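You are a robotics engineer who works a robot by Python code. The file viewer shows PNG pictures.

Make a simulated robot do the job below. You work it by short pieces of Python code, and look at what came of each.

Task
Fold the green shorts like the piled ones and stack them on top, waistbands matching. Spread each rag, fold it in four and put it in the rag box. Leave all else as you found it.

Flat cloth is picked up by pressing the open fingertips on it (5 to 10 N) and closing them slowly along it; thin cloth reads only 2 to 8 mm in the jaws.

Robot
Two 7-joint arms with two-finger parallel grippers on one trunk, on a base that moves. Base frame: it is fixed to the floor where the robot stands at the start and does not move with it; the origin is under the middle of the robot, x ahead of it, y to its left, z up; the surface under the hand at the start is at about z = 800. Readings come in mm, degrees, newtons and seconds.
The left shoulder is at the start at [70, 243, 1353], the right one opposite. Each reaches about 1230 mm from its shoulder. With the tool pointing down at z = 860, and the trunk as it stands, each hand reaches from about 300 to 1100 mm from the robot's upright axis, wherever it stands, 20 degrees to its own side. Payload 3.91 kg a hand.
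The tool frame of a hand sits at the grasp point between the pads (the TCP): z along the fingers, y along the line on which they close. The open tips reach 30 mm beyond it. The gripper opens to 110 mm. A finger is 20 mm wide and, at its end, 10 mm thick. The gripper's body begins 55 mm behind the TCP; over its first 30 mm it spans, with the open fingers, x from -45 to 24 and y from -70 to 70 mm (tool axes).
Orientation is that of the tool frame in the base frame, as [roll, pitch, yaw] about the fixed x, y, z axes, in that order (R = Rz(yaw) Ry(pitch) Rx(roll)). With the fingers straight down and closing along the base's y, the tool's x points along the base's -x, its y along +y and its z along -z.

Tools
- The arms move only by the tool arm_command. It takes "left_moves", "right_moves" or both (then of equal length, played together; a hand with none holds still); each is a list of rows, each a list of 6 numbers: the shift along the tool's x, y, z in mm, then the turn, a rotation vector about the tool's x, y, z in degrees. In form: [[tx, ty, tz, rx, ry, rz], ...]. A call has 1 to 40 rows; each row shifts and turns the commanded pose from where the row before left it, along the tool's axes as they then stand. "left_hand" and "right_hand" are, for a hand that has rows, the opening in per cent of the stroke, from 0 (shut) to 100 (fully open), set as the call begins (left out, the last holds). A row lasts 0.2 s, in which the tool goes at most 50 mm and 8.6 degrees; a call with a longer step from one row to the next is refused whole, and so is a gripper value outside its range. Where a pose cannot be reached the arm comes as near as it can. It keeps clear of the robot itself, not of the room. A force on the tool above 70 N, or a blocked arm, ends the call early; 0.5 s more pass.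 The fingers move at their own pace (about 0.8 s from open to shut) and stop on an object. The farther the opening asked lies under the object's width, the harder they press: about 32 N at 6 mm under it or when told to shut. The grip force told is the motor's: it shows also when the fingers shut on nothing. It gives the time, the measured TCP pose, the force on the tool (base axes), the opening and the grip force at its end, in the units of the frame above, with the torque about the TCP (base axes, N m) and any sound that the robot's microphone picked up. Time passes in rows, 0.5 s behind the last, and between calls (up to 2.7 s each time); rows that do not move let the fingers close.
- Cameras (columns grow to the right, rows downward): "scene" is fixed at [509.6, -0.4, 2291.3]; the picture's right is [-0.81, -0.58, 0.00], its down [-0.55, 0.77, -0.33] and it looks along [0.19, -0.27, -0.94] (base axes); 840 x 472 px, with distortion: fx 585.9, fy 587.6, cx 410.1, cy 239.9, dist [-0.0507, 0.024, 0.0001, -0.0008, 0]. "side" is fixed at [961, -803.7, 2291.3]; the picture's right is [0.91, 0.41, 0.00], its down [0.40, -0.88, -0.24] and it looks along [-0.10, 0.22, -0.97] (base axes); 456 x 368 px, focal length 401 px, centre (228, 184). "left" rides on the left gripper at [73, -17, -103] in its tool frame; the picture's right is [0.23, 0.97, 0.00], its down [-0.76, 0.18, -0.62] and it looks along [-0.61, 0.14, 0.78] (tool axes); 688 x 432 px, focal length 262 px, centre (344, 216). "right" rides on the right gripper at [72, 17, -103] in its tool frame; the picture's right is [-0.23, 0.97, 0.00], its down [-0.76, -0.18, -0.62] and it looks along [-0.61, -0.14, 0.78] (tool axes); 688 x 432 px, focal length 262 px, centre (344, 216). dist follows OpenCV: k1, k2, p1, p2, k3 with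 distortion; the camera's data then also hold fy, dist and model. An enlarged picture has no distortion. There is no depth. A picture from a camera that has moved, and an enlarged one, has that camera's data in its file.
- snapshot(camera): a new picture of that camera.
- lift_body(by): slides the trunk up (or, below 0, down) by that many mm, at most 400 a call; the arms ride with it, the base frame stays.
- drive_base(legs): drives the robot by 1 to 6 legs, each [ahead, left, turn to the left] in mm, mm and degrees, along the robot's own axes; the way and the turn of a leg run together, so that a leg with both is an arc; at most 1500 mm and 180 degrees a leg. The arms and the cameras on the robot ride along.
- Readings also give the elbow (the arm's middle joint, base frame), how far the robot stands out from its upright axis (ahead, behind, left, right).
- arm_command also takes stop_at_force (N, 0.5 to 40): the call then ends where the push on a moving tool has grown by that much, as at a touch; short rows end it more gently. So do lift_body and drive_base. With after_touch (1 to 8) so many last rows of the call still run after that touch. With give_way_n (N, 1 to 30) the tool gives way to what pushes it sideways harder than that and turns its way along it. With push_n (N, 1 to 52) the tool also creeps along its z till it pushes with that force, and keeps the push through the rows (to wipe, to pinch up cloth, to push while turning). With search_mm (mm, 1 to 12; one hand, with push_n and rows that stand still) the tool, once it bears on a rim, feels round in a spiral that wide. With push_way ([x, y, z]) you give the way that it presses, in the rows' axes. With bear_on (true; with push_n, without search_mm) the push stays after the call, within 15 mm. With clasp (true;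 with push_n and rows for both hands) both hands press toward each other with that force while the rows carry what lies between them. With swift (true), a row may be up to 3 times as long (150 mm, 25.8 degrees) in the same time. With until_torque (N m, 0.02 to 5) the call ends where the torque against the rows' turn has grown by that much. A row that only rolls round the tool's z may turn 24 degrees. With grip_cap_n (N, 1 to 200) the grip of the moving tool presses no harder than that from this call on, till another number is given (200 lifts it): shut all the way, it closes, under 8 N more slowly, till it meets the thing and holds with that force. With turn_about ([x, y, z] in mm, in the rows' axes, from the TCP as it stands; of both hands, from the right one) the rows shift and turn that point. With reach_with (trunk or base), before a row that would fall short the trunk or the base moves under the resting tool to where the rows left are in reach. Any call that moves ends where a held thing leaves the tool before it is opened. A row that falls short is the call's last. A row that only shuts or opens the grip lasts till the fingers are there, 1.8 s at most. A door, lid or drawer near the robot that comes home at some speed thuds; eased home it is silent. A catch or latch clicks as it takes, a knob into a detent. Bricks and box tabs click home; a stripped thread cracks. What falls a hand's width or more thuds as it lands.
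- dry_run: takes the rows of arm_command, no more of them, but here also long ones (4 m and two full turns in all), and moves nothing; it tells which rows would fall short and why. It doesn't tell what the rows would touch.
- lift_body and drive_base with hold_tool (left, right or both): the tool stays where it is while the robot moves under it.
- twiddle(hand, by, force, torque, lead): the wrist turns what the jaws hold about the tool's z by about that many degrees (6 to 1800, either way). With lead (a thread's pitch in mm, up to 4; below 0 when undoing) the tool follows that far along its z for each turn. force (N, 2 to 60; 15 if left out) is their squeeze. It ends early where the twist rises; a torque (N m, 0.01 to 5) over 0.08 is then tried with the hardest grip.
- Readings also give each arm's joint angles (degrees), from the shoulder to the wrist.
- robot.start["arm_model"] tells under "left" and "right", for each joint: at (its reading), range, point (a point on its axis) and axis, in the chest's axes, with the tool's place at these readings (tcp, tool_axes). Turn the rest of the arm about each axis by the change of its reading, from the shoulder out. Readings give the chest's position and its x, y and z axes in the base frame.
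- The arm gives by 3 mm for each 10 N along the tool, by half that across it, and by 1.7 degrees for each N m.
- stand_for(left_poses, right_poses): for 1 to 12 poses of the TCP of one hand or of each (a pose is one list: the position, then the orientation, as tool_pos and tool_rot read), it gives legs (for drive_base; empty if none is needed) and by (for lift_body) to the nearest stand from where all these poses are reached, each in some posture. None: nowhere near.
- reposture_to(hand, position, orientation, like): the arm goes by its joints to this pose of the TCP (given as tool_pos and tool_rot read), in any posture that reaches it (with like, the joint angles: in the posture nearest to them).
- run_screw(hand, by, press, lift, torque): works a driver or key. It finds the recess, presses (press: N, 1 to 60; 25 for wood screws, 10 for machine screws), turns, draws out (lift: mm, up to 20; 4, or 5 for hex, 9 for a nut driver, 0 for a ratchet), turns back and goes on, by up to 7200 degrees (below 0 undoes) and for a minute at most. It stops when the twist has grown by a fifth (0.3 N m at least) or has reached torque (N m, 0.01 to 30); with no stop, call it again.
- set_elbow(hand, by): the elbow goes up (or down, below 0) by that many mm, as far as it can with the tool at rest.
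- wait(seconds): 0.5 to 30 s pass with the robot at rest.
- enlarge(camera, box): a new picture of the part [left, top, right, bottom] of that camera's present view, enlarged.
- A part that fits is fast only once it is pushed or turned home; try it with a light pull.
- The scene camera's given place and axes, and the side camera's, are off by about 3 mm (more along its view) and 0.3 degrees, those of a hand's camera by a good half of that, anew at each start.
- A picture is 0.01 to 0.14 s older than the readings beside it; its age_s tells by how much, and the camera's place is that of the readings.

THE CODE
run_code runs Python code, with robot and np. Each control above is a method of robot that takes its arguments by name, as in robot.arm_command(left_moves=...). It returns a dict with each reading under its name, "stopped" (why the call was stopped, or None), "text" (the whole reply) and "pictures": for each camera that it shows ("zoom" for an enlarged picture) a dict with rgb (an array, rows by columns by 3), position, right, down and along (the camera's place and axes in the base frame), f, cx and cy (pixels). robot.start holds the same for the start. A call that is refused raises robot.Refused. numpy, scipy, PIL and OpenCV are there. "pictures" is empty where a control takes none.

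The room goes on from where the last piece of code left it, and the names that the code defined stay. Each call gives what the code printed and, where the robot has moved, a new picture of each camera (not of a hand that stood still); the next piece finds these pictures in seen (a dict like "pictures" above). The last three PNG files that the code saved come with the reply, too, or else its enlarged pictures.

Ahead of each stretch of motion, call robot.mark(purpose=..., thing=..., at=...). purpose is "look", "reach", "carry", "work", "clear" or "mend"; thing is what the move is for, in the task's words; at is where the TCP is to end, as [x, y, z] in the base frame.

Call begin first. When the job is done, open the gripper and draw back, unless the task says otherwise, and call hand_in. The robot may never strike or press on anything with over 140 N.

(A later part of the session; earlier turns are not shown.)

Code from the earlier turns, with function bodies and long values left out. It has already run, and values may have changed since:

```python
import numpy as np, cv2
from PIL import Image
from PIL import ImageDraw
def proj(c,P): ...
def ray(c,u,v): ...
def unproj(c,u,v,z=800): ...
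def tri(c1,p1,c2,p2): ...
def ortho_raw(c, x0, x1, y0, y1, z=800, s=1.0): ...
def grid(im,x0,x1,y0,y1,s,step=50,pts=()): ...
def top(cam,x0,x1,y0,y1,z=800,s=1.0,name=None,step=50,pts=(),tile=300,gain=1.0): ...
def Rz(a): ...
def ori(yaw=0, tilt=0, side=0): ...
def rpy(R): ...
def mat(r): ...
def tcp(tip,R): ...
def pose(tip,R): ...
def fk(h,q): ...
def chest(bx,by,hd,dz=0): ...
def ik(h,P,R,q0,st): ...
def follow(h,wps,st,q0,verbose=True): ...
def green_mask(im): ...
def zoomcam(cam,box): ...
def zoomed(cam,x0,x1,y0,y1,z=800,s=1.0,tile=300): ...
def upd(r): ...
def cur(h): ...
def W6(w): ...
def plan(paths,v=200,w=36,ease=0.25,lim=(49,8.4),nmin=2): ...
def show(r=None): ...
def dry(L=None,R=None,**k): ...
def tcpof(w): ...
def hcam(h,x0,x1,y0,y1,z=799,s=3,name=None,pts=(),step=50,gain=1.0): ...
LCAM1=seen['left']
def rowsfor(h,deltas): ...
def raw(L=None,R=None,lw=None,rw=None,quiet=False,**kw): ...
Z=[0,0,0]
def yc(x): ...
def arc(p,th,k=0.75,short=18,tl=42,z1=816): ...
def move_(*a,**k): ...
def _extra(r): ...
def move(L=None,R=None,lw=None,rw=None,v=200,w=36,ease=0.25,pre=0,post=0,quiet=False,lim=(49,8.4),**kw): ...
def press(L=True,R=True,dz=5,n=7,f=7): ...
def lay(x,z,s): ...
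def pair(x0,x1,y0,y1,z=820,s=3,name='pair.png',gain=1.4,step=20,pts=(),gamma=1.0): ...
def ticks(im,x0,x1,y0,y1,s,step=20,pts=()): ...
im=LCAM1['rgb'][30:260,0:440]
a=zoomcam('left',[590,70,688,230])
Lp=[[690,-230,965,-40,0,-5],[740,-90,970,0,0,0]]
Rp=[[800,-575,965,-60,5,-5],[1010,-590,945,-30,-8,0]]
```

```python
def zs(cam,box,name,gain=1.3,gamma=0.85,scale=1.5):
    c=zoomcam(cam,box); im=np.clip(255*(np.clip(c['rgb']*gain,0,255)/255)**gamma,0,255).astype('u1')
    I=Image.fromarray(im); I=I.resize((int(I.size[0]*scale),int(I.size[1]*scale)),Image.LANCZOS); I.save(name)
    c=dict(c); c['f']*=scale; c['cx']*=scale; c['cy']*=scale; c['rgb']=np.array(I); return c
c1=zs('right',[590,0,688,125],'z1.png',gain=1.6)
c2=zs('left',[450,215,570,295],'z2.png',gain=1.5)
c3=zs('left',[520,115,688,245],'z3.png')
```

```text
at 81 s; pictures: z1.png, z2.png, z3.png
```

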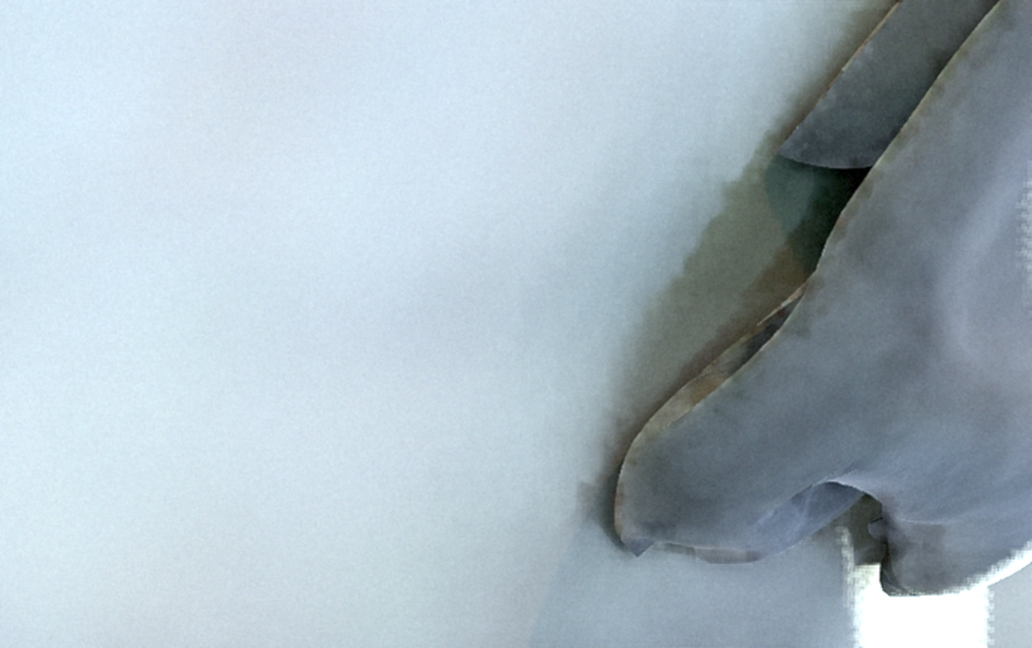

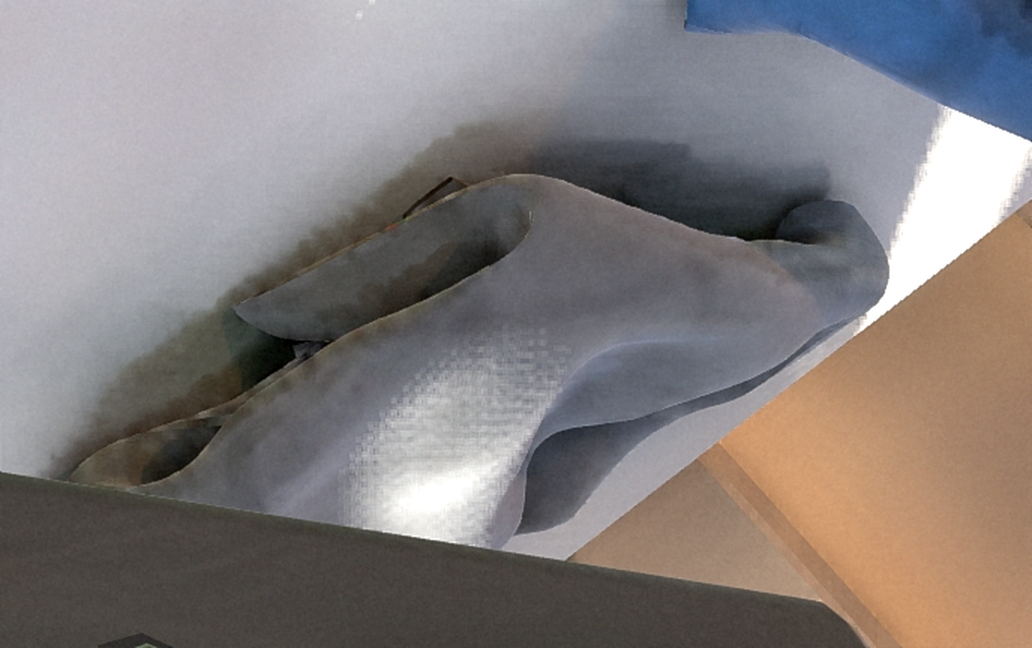

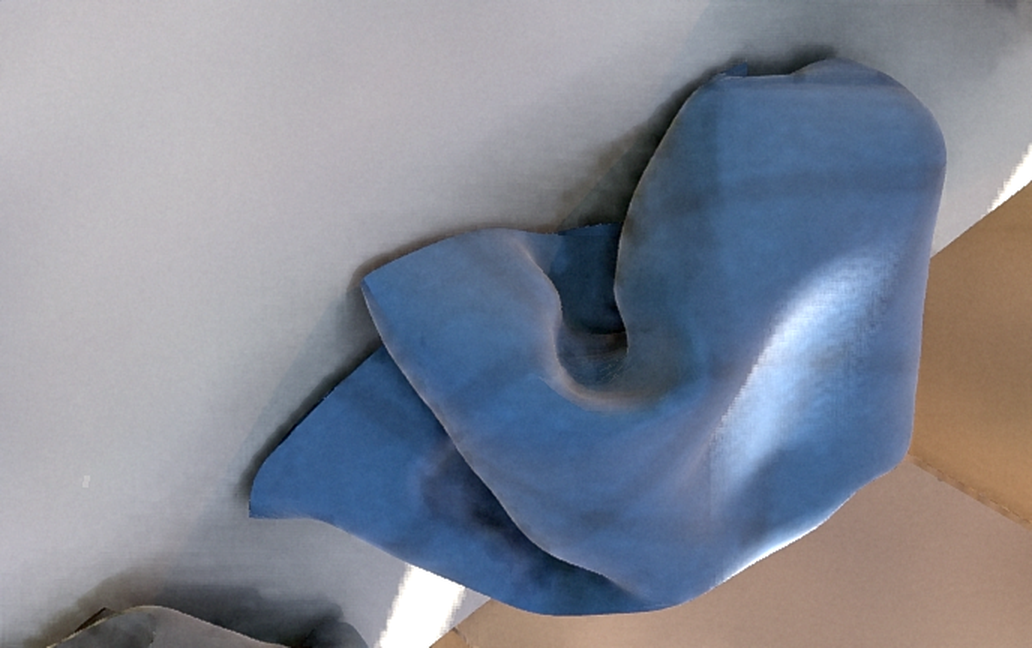

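```python
cR=zs('right',[450,130,688,260],'z1.png',gain=1.5)
cS=zs('side',[180,230,290,345],'z2.png',gain=1.5,scale=2)
cC=zs('scene',[370,35,510,170],'z3.png',gain=1.3,scale=1.5)
```

```text
at 81 s; pictures: z1.png, z2.png, z3.png
```

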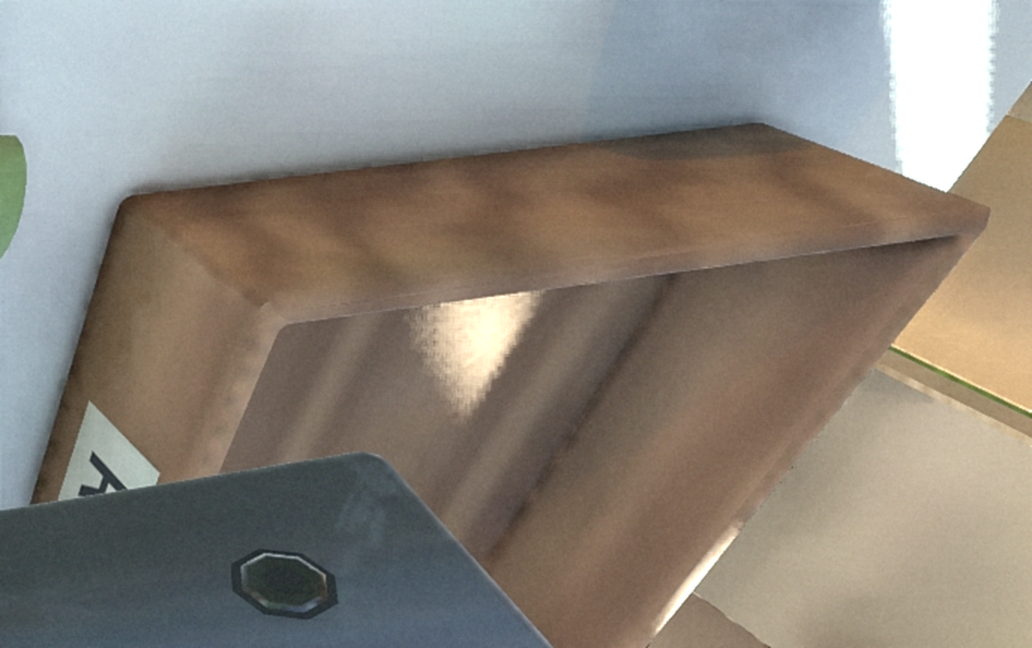

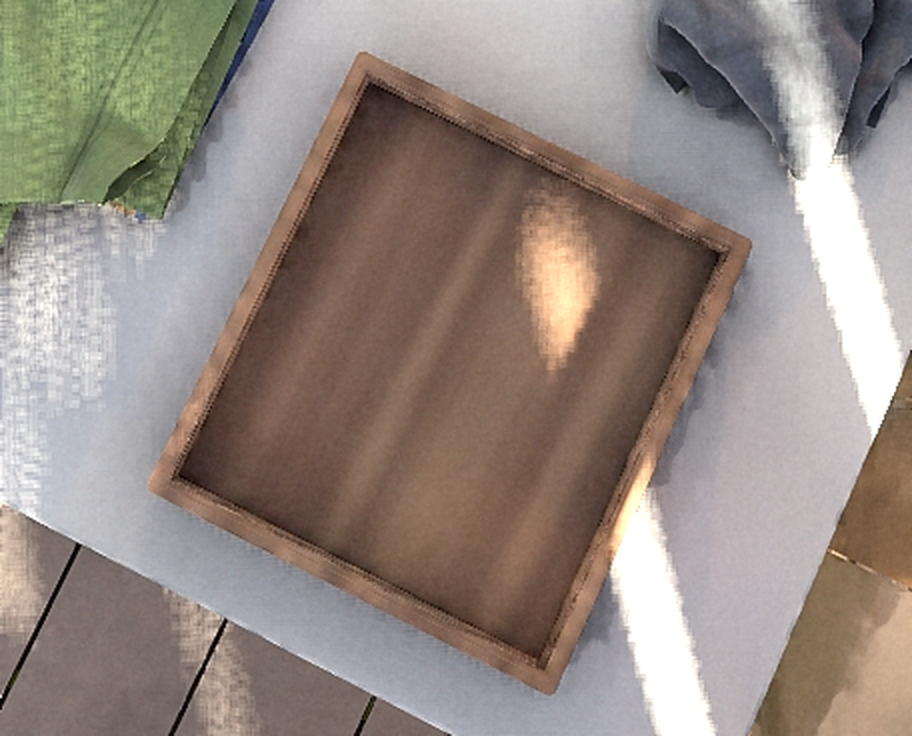

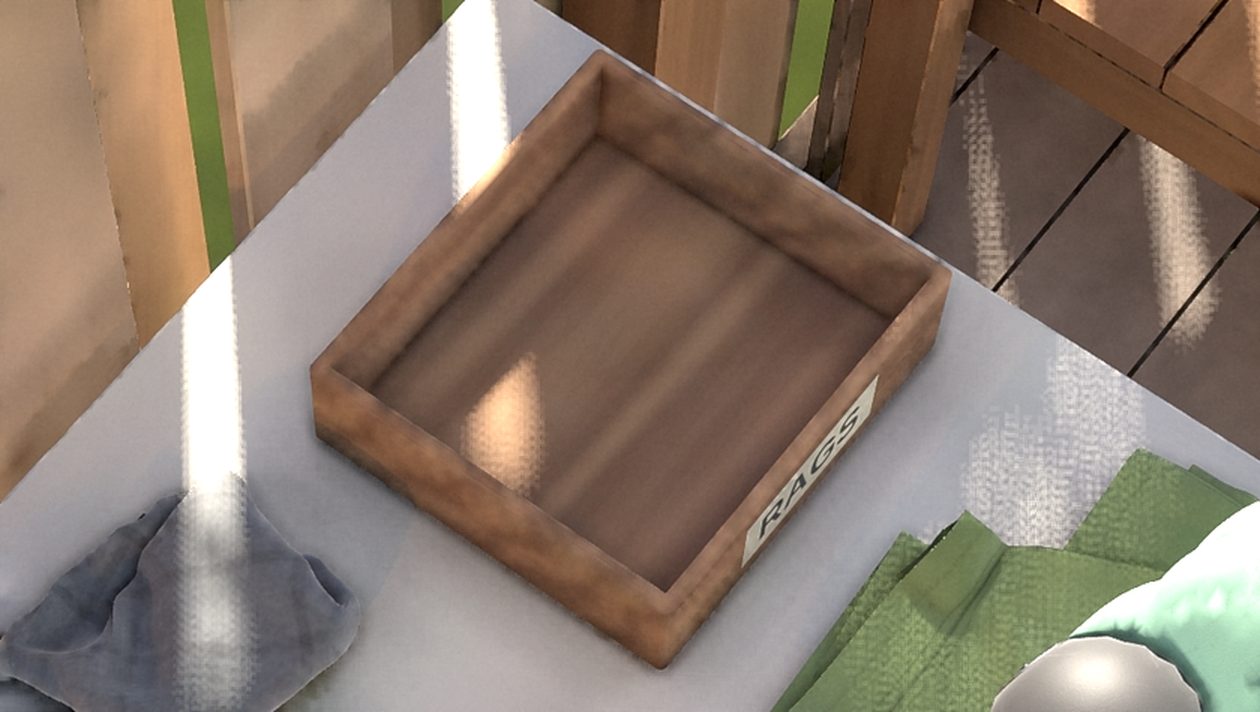

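```python
print('inner rim near-left',tri(cR,(283,326),cS,(368,72)),tri(cR,(283,326),cC,(665,595)))
print('outer rim far-left',tri(cR,(990,209),cS,(752,241)),tri(cR,(990,209),cC,(311,369)))
print('foot',unproj(cR,125,196,800),unproj(cR,762,123,800))
for uv in [(368,72),(728,250),(545,671),(170,477)]: print(unproj(cS,*uv,877))
print('lobe',tri(c1,(885,594),cS,(797,177)),tri(c1,(885,594),cC,(236,474)))
print('corner',tri(c1,(637,556),cS,(678,94)))
```

```text
inner rim near-left (array([ 879.58, -679.18,  862.39]), np.float64(4.523305781790403)) (array([ 878.31, -681.49,  862.18]), np.float64(0.7563512664681101))
outer rim far-left (array([1109.14, -676.17,  862.99]), np.float64(4.587886069316433)) (array([1109.59, -680.63,  862.56]), np.float64(3.779080834047843))
foot [ 866.21 -668.63  800.  ] [1101.77 -675.29  800.  ]
[ 881.81 -678.63  877.  ]
[1098.68 -685.04  877.  ]
[1095.   -922.05  877.  ]
[ 875.5  -915.64  877.  ]
lobe (array([1125.48, -626.85,  800.11]), np.float64(4.389515996228776)) (array([1129.91, -632.73,  797.67]), np.float64(5.271413504872575))
corner (array([1045.34, -610.53,  794.78]), np.float64(3.5508663697946914))
at 81 s; pictures: none, as the robot has not moved
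```

```python
robot.mark(purpose='reach',thing='grey rag',at=tcpof([1118,-612,803,-67]))
Lp=[[740,-220,965,-45,0,-5],[830,-90,965,-10,0,0],[840,-80,960,0,0,0]]; Rp=[[880,-590,965,-72,0,-5],[1090,-612,925,-67,0,0],[1118,-613,880,-67,0,0]]
dry(L=Lp,R=Rp,v=230)
move(L=Lp,R=Rp,lw=45,rw=46,v=230)
c=zs('right',[180,0,520,240],'z1.png',gain=1.3)
```

```text
15 every row is in reach
left tip [840.  -80.1 960.5   0.   -0.1  -0.1] w 44.5 grip 0.0 F [0.3, -0.1, -0.2] q [ 69.  54. -83. 115.  74. -86.  61.] elb [554.0, 337.0, 1231.0]
right tip [1117.9 -613.4  880.8  -67.     0.    -0.1] w 46.1 grip 0.1 F [-0.2, -0.2, 0.4] q [  65.   33.  -72.   66. -111.   85.  -83.] elb [659.0, -832.0, 1164.1]
t 84.8 base [157.4, -321.0, -0.4] stopped None
at 85 s; pictures: scene, right, left, side, z1.png
```

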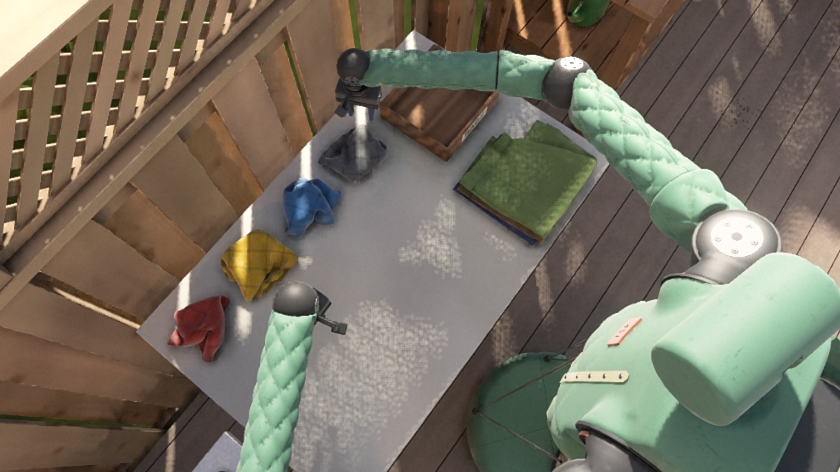

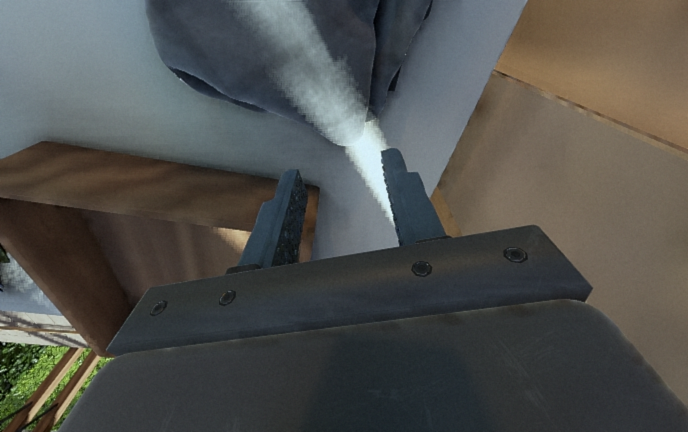

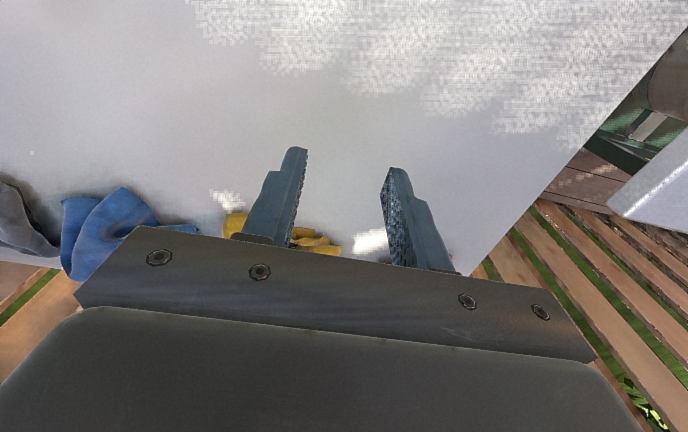

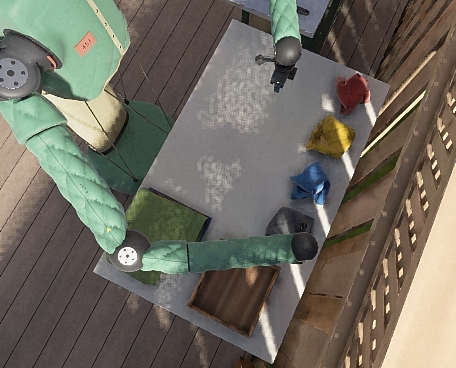

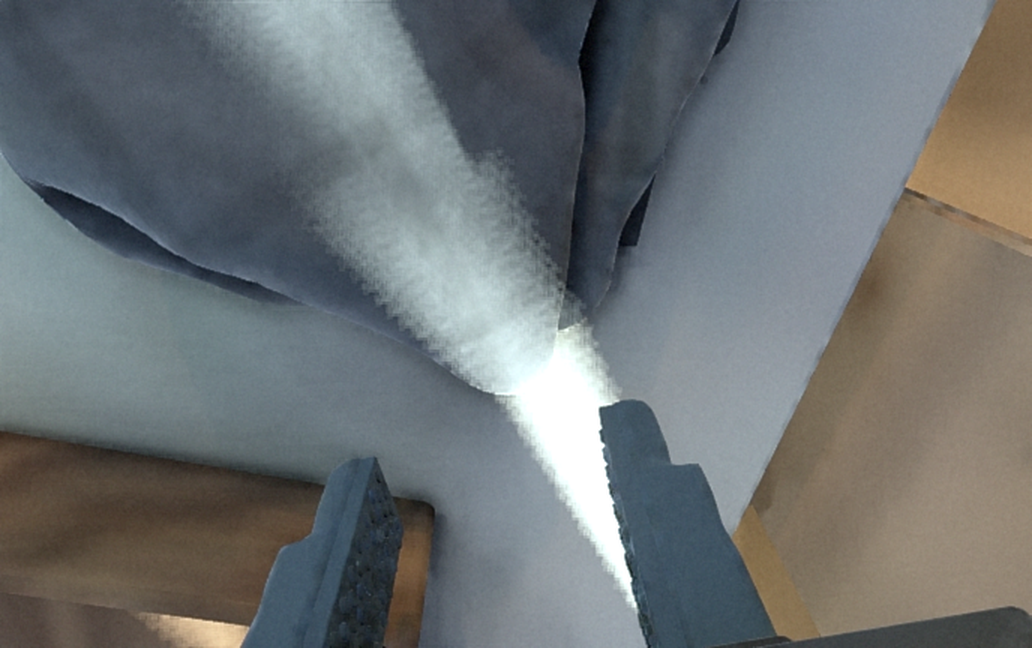

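```python
move(R=[[1115,-615,804,-67,0,0]],v=90,quiet=True)
r=raw(R=[Z]*2,rw=0,grip_cap_n=30)
c=zs('right',[180,20,520,260],'z1.png',gain=1.3)
```

```text
left tip [840.  -80.1 960.6   0.   -0.1   0. ] w 44.5 grip 0.2 F [0.2, -0.1, -0.1] q [ 69.  54. -83. 115.  74. -86.  61.] elb [554.0, 337.0, 1231.0]
right tip [1115.1 -615.3  804.3  -67.    -0.1    0.2] w 4.5 grip 9.7 F [0.1, -0.1, 0.4] q [  62.   31.  -73.   61. -112.   80.  -85.] elb [656.0, -814.0, 1135.0]
t 91.5 base [157.4, -321.0, -0.4] stopped None
at 92 s; pictures: scene, right, side, z1.png
```

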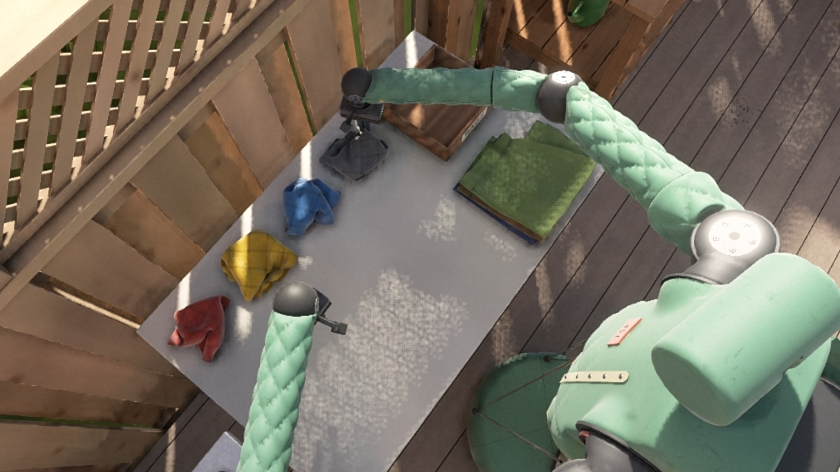

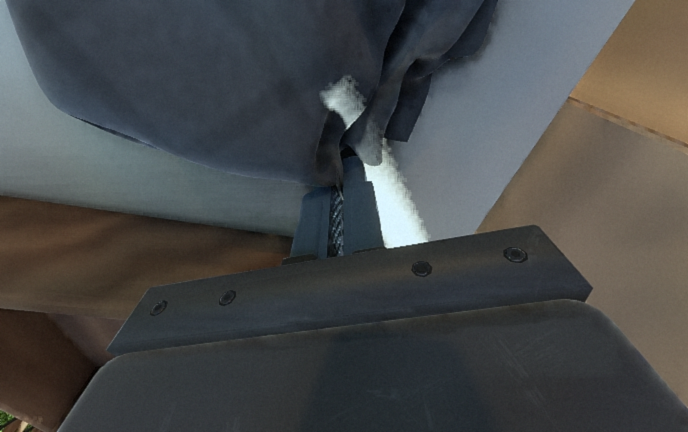

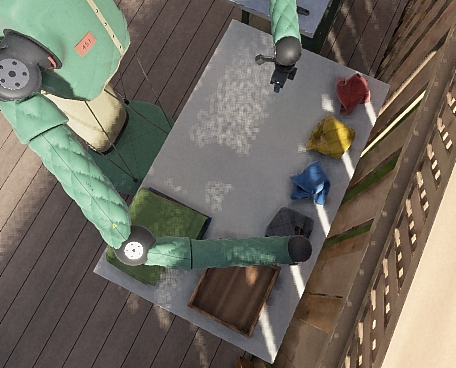

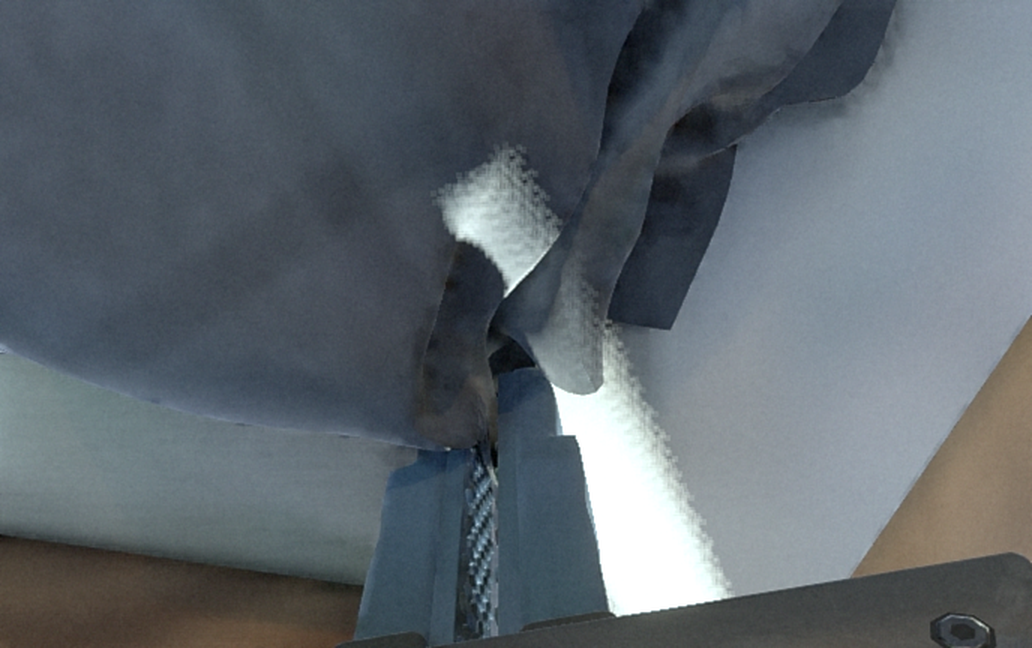

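```python
robot.mark(purpose='carry',thing='grey rag',at=tcpof([900,-370,1190,-67]))
Rp=[[1095,-585,925,-67,0,0],[1000,-520,1080,-67,0,-5],[900,-370,1190,-67,0,-10]]
dry(R=Rp,v=200)
move(R=Rp,v=200,rw=0,grip_cap_n=200)
def around(cam,P,rad,name,**k):
    c=robot.start['pictures'][cam] if cam in ('scene','side') else robot.snapshot(camera=cam)['pictures'][cam]
    uv,zz=proj(c,np.atleast_2d(P)); H,W=c['rgb'].shape[:2]; m=rad*c['f']/zz.min()
    l,t=np.maximum(uv.min(0)-m,0); r,b=np.minimum(uv.max(0)+m,[W,H]); return zs(cam,[l,t,r,b],name,**k)
cC=around('scene',[[900,-370,1190],[900,-370,850]],120,'z1.png',gain=1.4,scale=1.3)
cS=around('side',[[900,-370,1190],[900,-370,850]],120,'z2.png',gain=1.4,scale=2)
```

```text
15 every row is in reach
left tip [840.  -80.2 960.6   0.   -0.1   0. ] w 44.5 grip 0.0 F [0.1, -0.1, -0.2] q [ 69.  54. -83. 115.  74. -86.  61.] elb [555.0, 336.0, 1231.0]
right tip [ 899.1 -369.8 1189.8  -67.    -0.2  -10.2] w 4.5 grip 9.4 F [-0.3, -0.2, 0.1] q [  78.   34.  -69.  111. -103.  100.  -40.] elb [687.0, -838.0, 1271.0]
t 94.9 base [157.4, -321.0, -0.4] stopped None
at 96 s; pictures: scene, right, side, z1.png, z2.png
```

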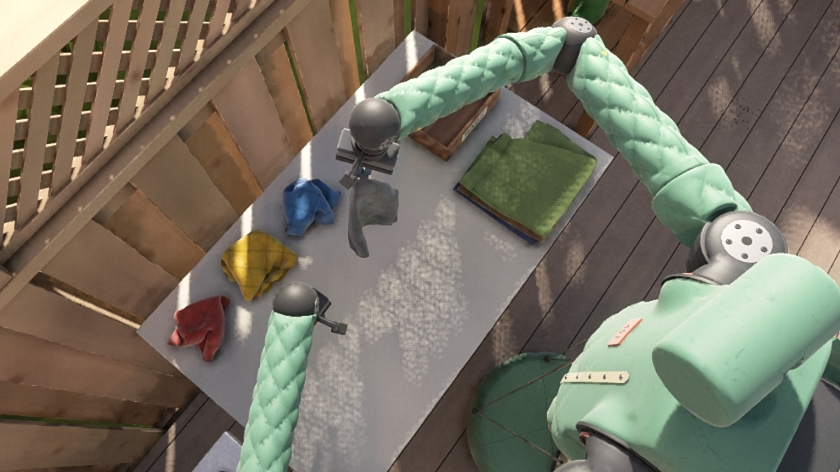

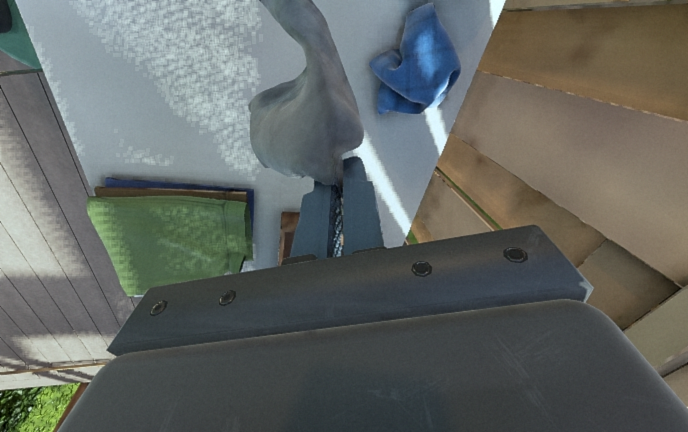

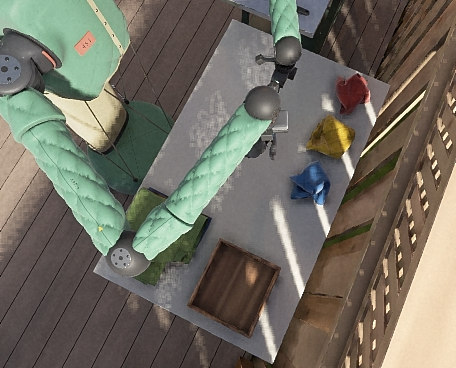

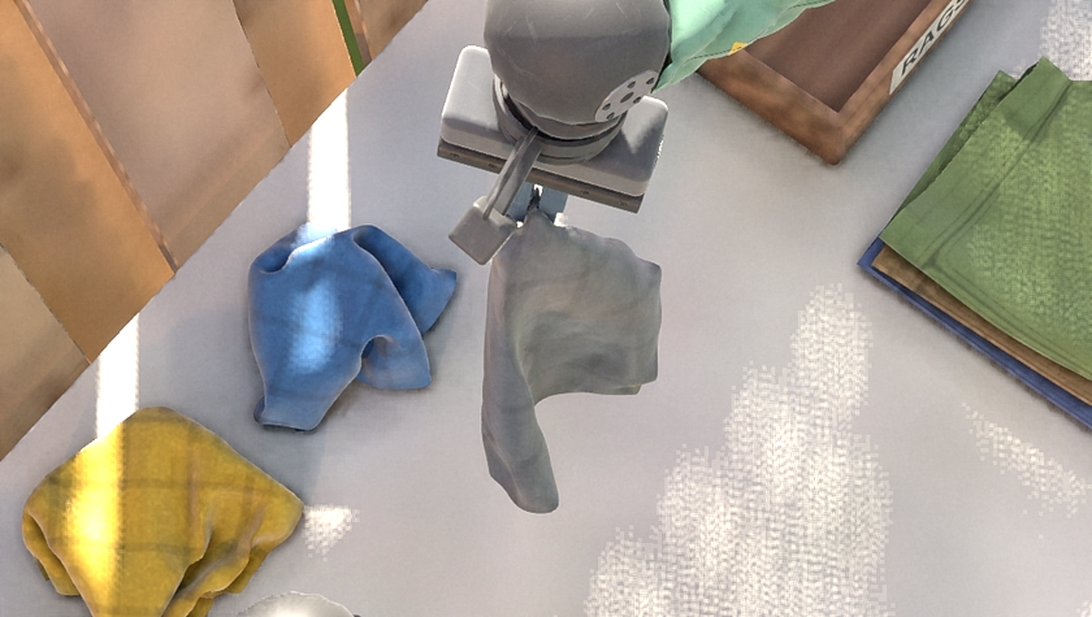

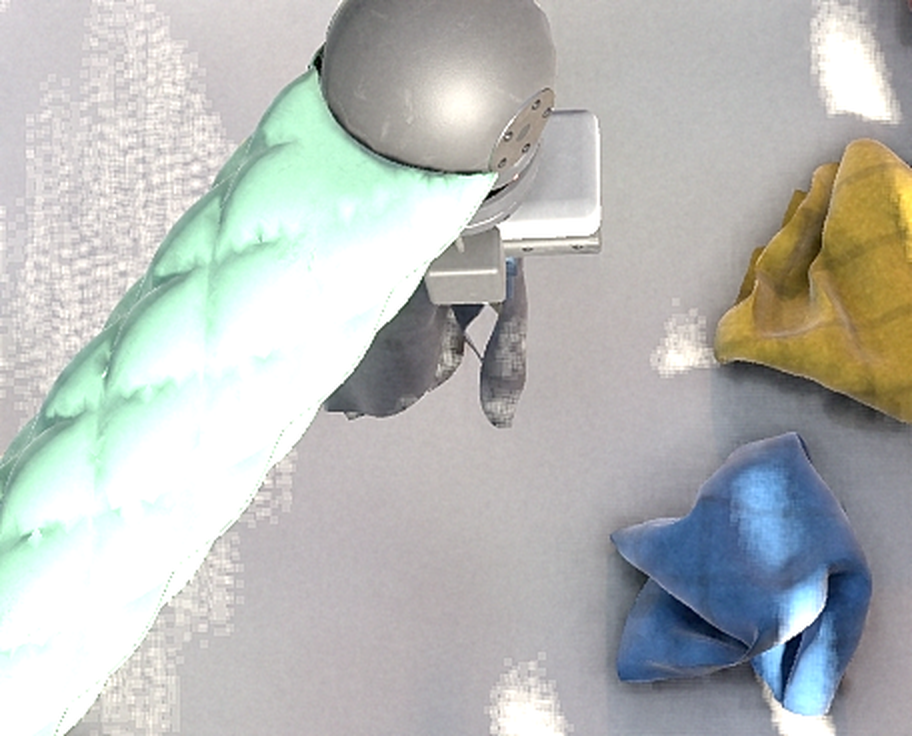

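```python
cR=zs('right',[200,0,440,210],'z1.png',gain=1.4)
cC=zs('scene',[330,165,420,270],'z2.png',gain=1.4,scale=1.4)
cL=robot.snapshot(camera='left')['pictures']['left']; Image.fromarray(cL['rgb']).save('z3.png')
```

```text
at 97 s; pictures: z1.png, z2.png, z3.png
```

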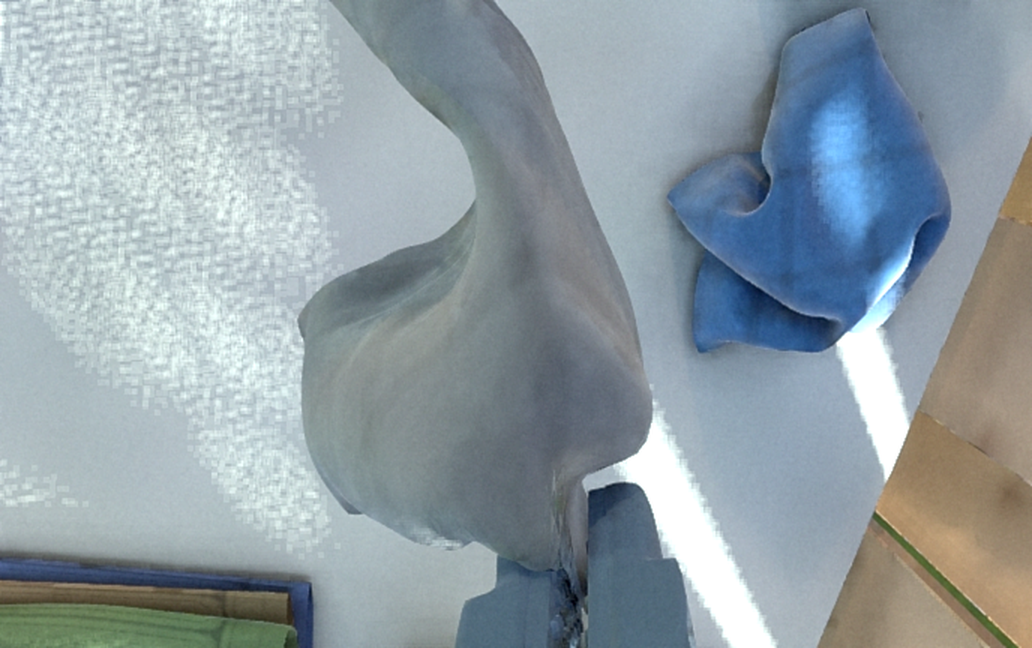

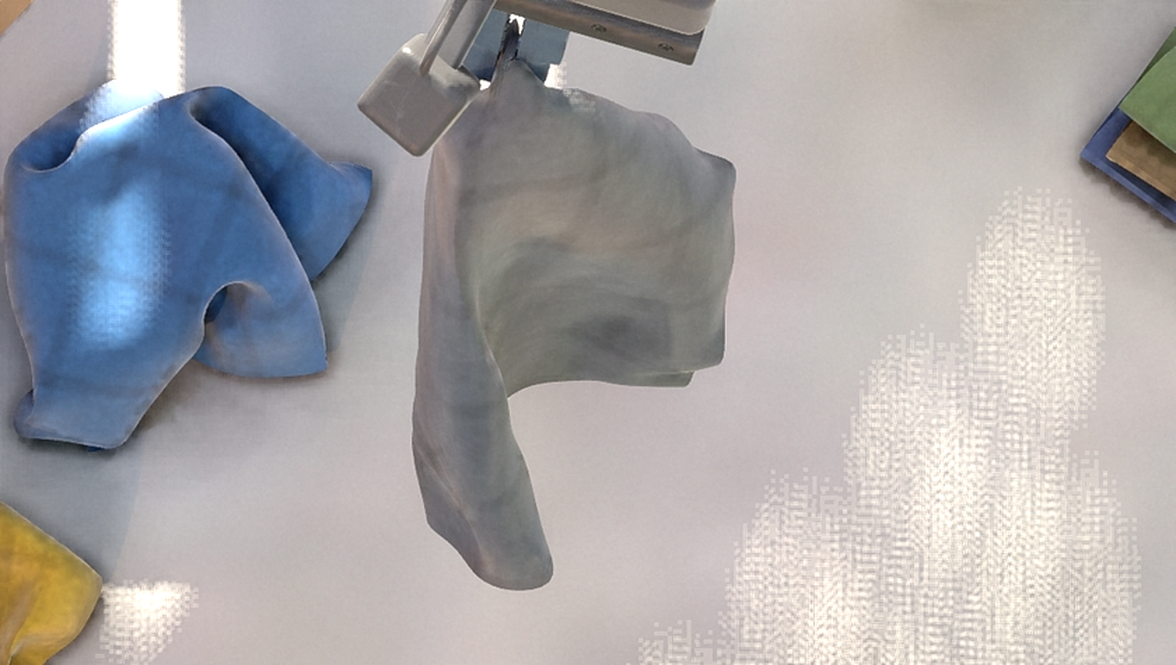

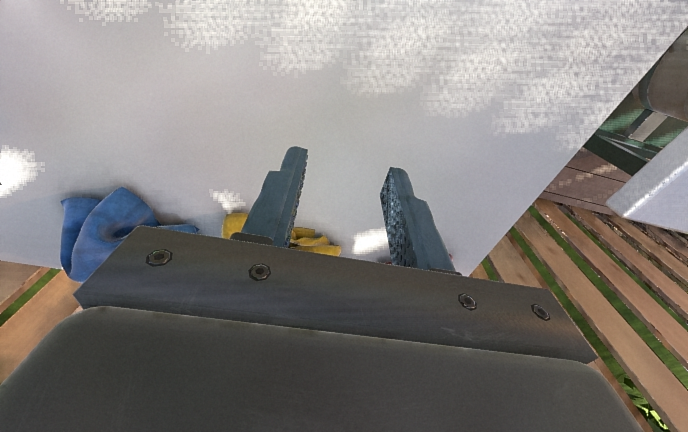

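```python
print(tri(cC,(735,165),cR,(352,513)), tri(cC,(723,362),cR,(301,330)), tri(cC,(690,385),cR,(301,330)),tri(cC,(723,362),cR,(352,513)))
cS=zs('side',[235,125,290,170],'z1.png',gain=1.6,scale=2.5)
for uv in [(735,165),(723,362),(690,385),(540,585),(428,520)]:
    print(uv,[ (z,proj(cR,unproj(cC,*uv,z))[0].round(),proj(cS,unproj(cC,*uv,z))[0].round()) for z in (1120,1060,1000,940)])
```

```text
(array([ 850.21, -423.71, 1077.77]), np.float64(1.7939219660933627)) (array([ 828.14, -386.  , 1001.85]), np.float64(4.045252605398583)) (array([ 830.04, -375.94, 1012.33]), np.float64(18.397489890291457)) (array([ 833.3 , -397.85, 1060.06]), np.float64(68.51546420229668))
(735, 165) [(1120, array([299., 534.]), array([186., 464.])), (1060, array([372., 513.]), array([215., 746.])), (1000, array([418., 500.]), array([ 241., 1006.])), (940, array([450., 491.]), array([ 266., 1246.]))]
(723, 362) [(1120, array([ 90., 260.]), array([112.,  18.])), (1060, array([225., 297.]), array([140., 292.])), (1000, array([304., 319.]), array([165., 544.])), (940, array([355., 333.]), array([188., 778.]))]
(690, 385) [(1120, array([101., 191.]), array([172., -45.])), (1060, array([237., 246.]), array([200., 228.])), (1000, array([316., 277.]), array([225., 479.])), (940, array([367., 297.]), array([249., 712.]))]
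(540, 585) [(1120, array([ -18., -496.]), array([ 387., -519.])), (1060, array([ 195., -219.]), array([ 416., -254.])), (1000, array([300., -81.]), array([443., -10.])), (940, array([364.,   2.]), array([468., 215.]))]
(428, 520) [(1120, array([ 305., -428.]), array([ 656., -431.])), (1060, array([ 415., -184.]), array([ 688., -165.])), (1000, array([471., -58.]), array([717.,  81.])), (940, array([505.,  18.]), array([744., 308.]))]
at 97 s; pictures: z1.png
```

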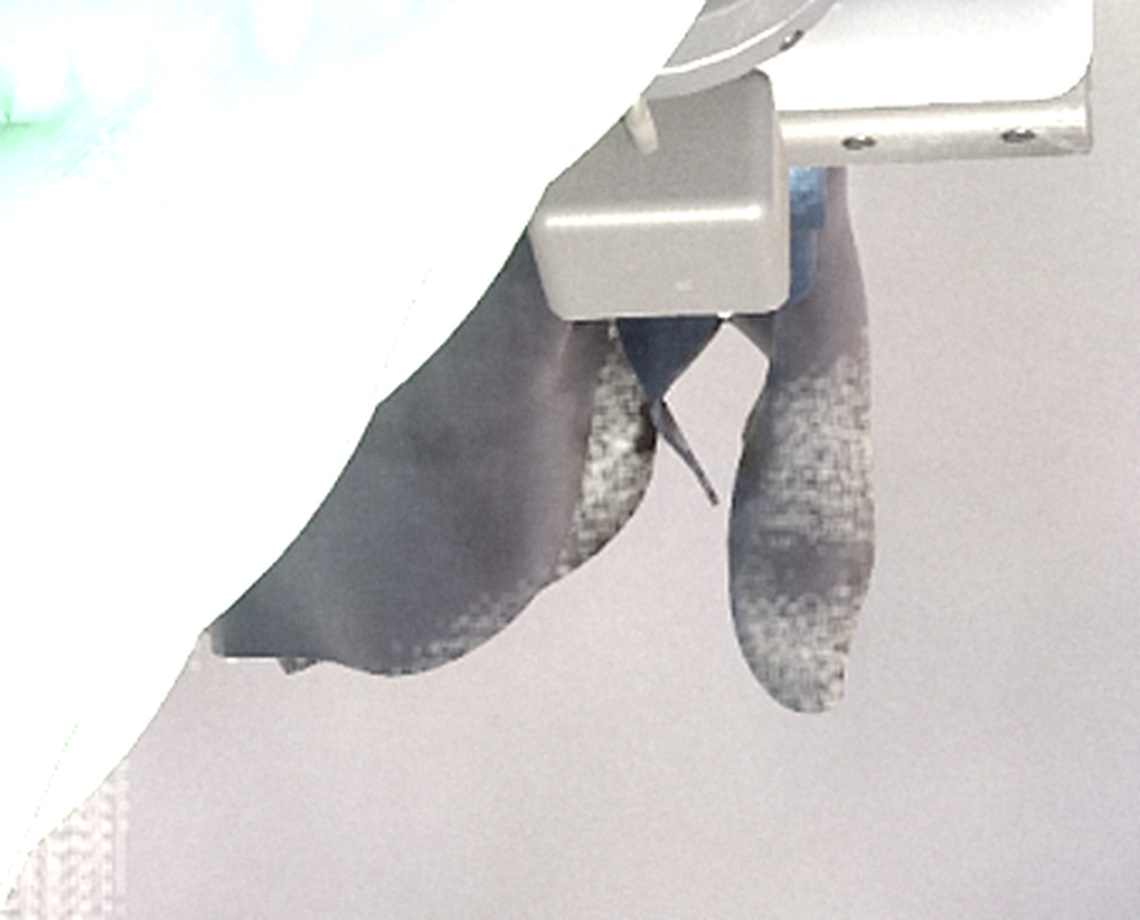

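```python
robot.mark(purpose='work',thing='grey rag',at=tcpof([770,-270,835,-67,-10,0]))
Rp=[[915,-440,1050,-67,0,-5],[900,-440,990,-67,0,0],[835,-355,900,-67,-5,0],[770,-270,835,-67,-10,0]]
move(R=Rp,v=150)
pair(700,1010,-540,-200,z=820,s=2.3,name='pair.png',gain=1.5,gamma=0.8)
```

```text
left tip [839.6 -80.2 960.8   0.   -0.1   0. ] w 44.5 grip 0.0 F [0.0, 0.0, -0.3] q [ 69.  54. -83. 115.  74. -86.  61.] elb [556.0, 335.0, 1231.0]
right tip [ 769.3 -269.5  836.   -67.2   -9.5    0. ] w 4.5 grip 9.3 F [0.0, -0.5, -0.2] q [  59.   22.  -89.  107. -125.   97.  -28.] elb [670.0, -732.0, 1090.0]
t 100.8 base [157.4, -321.0, -0.4] stopped None
at 101 s; pictures: scene, right, side, pair.png
```

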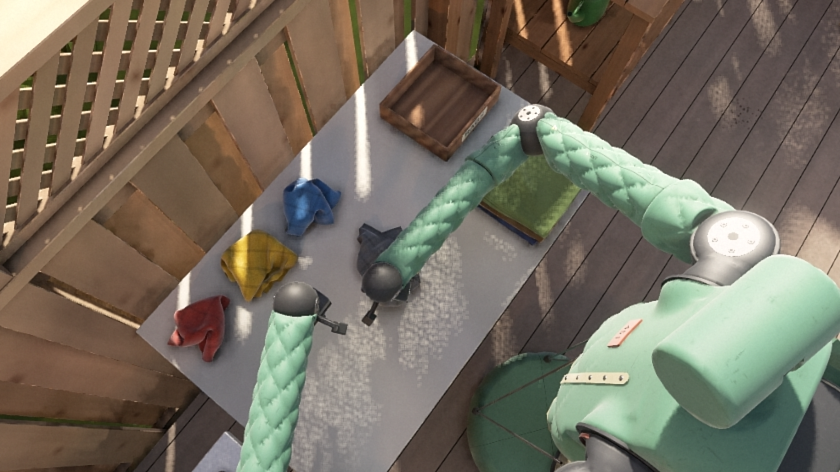

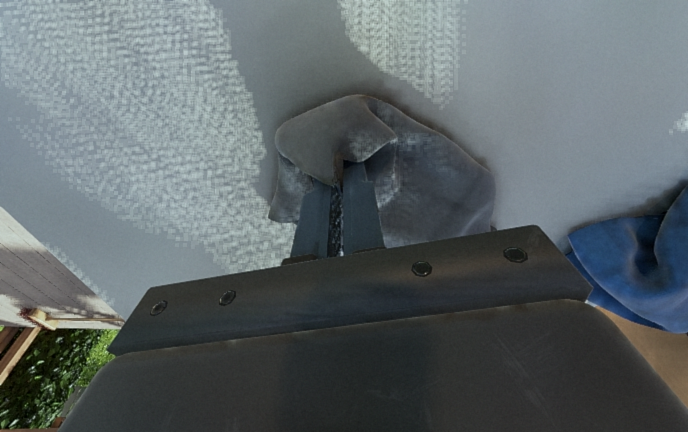

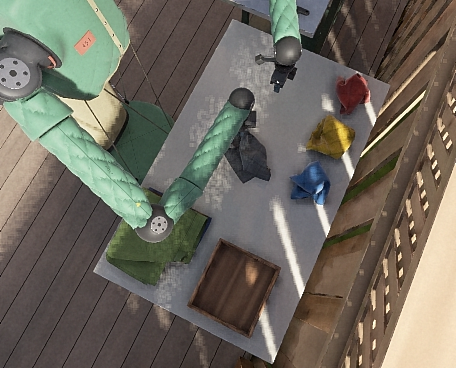

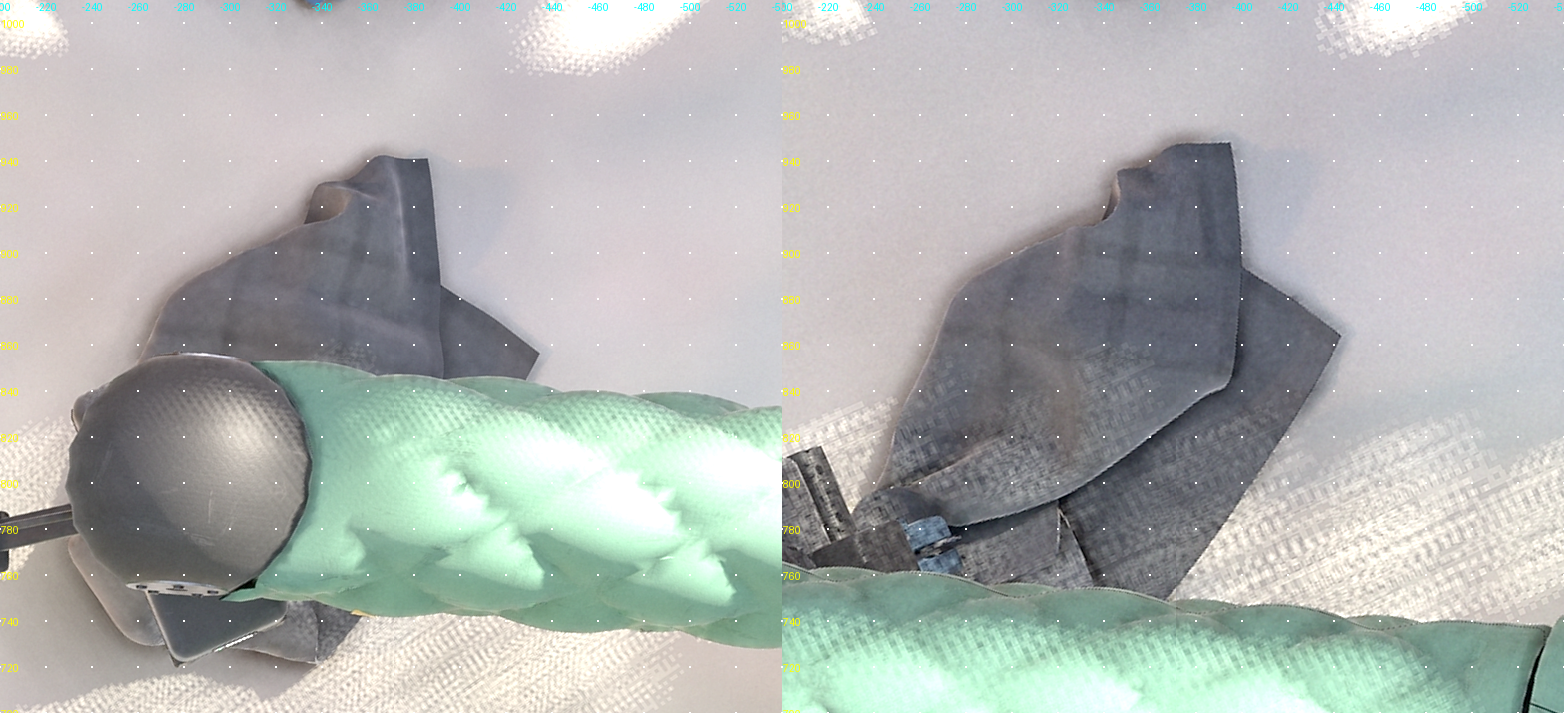

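```python
robot.mark(purpose='clear',thing='grey rag',at=tcpof([820,-470,950,-30,0,0]))
move(R=[[770,-275,890,-65,-5,0],[820,-470,950,-30,0,0]],rw=40,pre=1,v=170)
pair(680,990,-500,-180,z=810,s=2.4,name='pair.png',gain=1.5,gamma=0.8)
```

```text
left tip [839.7 -80.4 960.7   0.   -0.1   0. ] w 44.5 grip 0.1 F [0.2, -0.1, -0.2] q [ 69.  54. -83. 115.  74. -86.  61.] elb [555.0, 336.0, 1231.0]
right tip [ 819.8 -469.2  950.8  -29.8   -0.1   -0. ] w 40.3 grip 0.0 F [0.1, -0.3, 0.2] q [  67.   45.  -82.  116. -109.   89.  -81.] elb [600.0, -924.0, 1196.0]
t 103.9 base [157.4, -321.0, -0.4] stopped None
at 104 s; pictures: scene, right, side, pair.png
```

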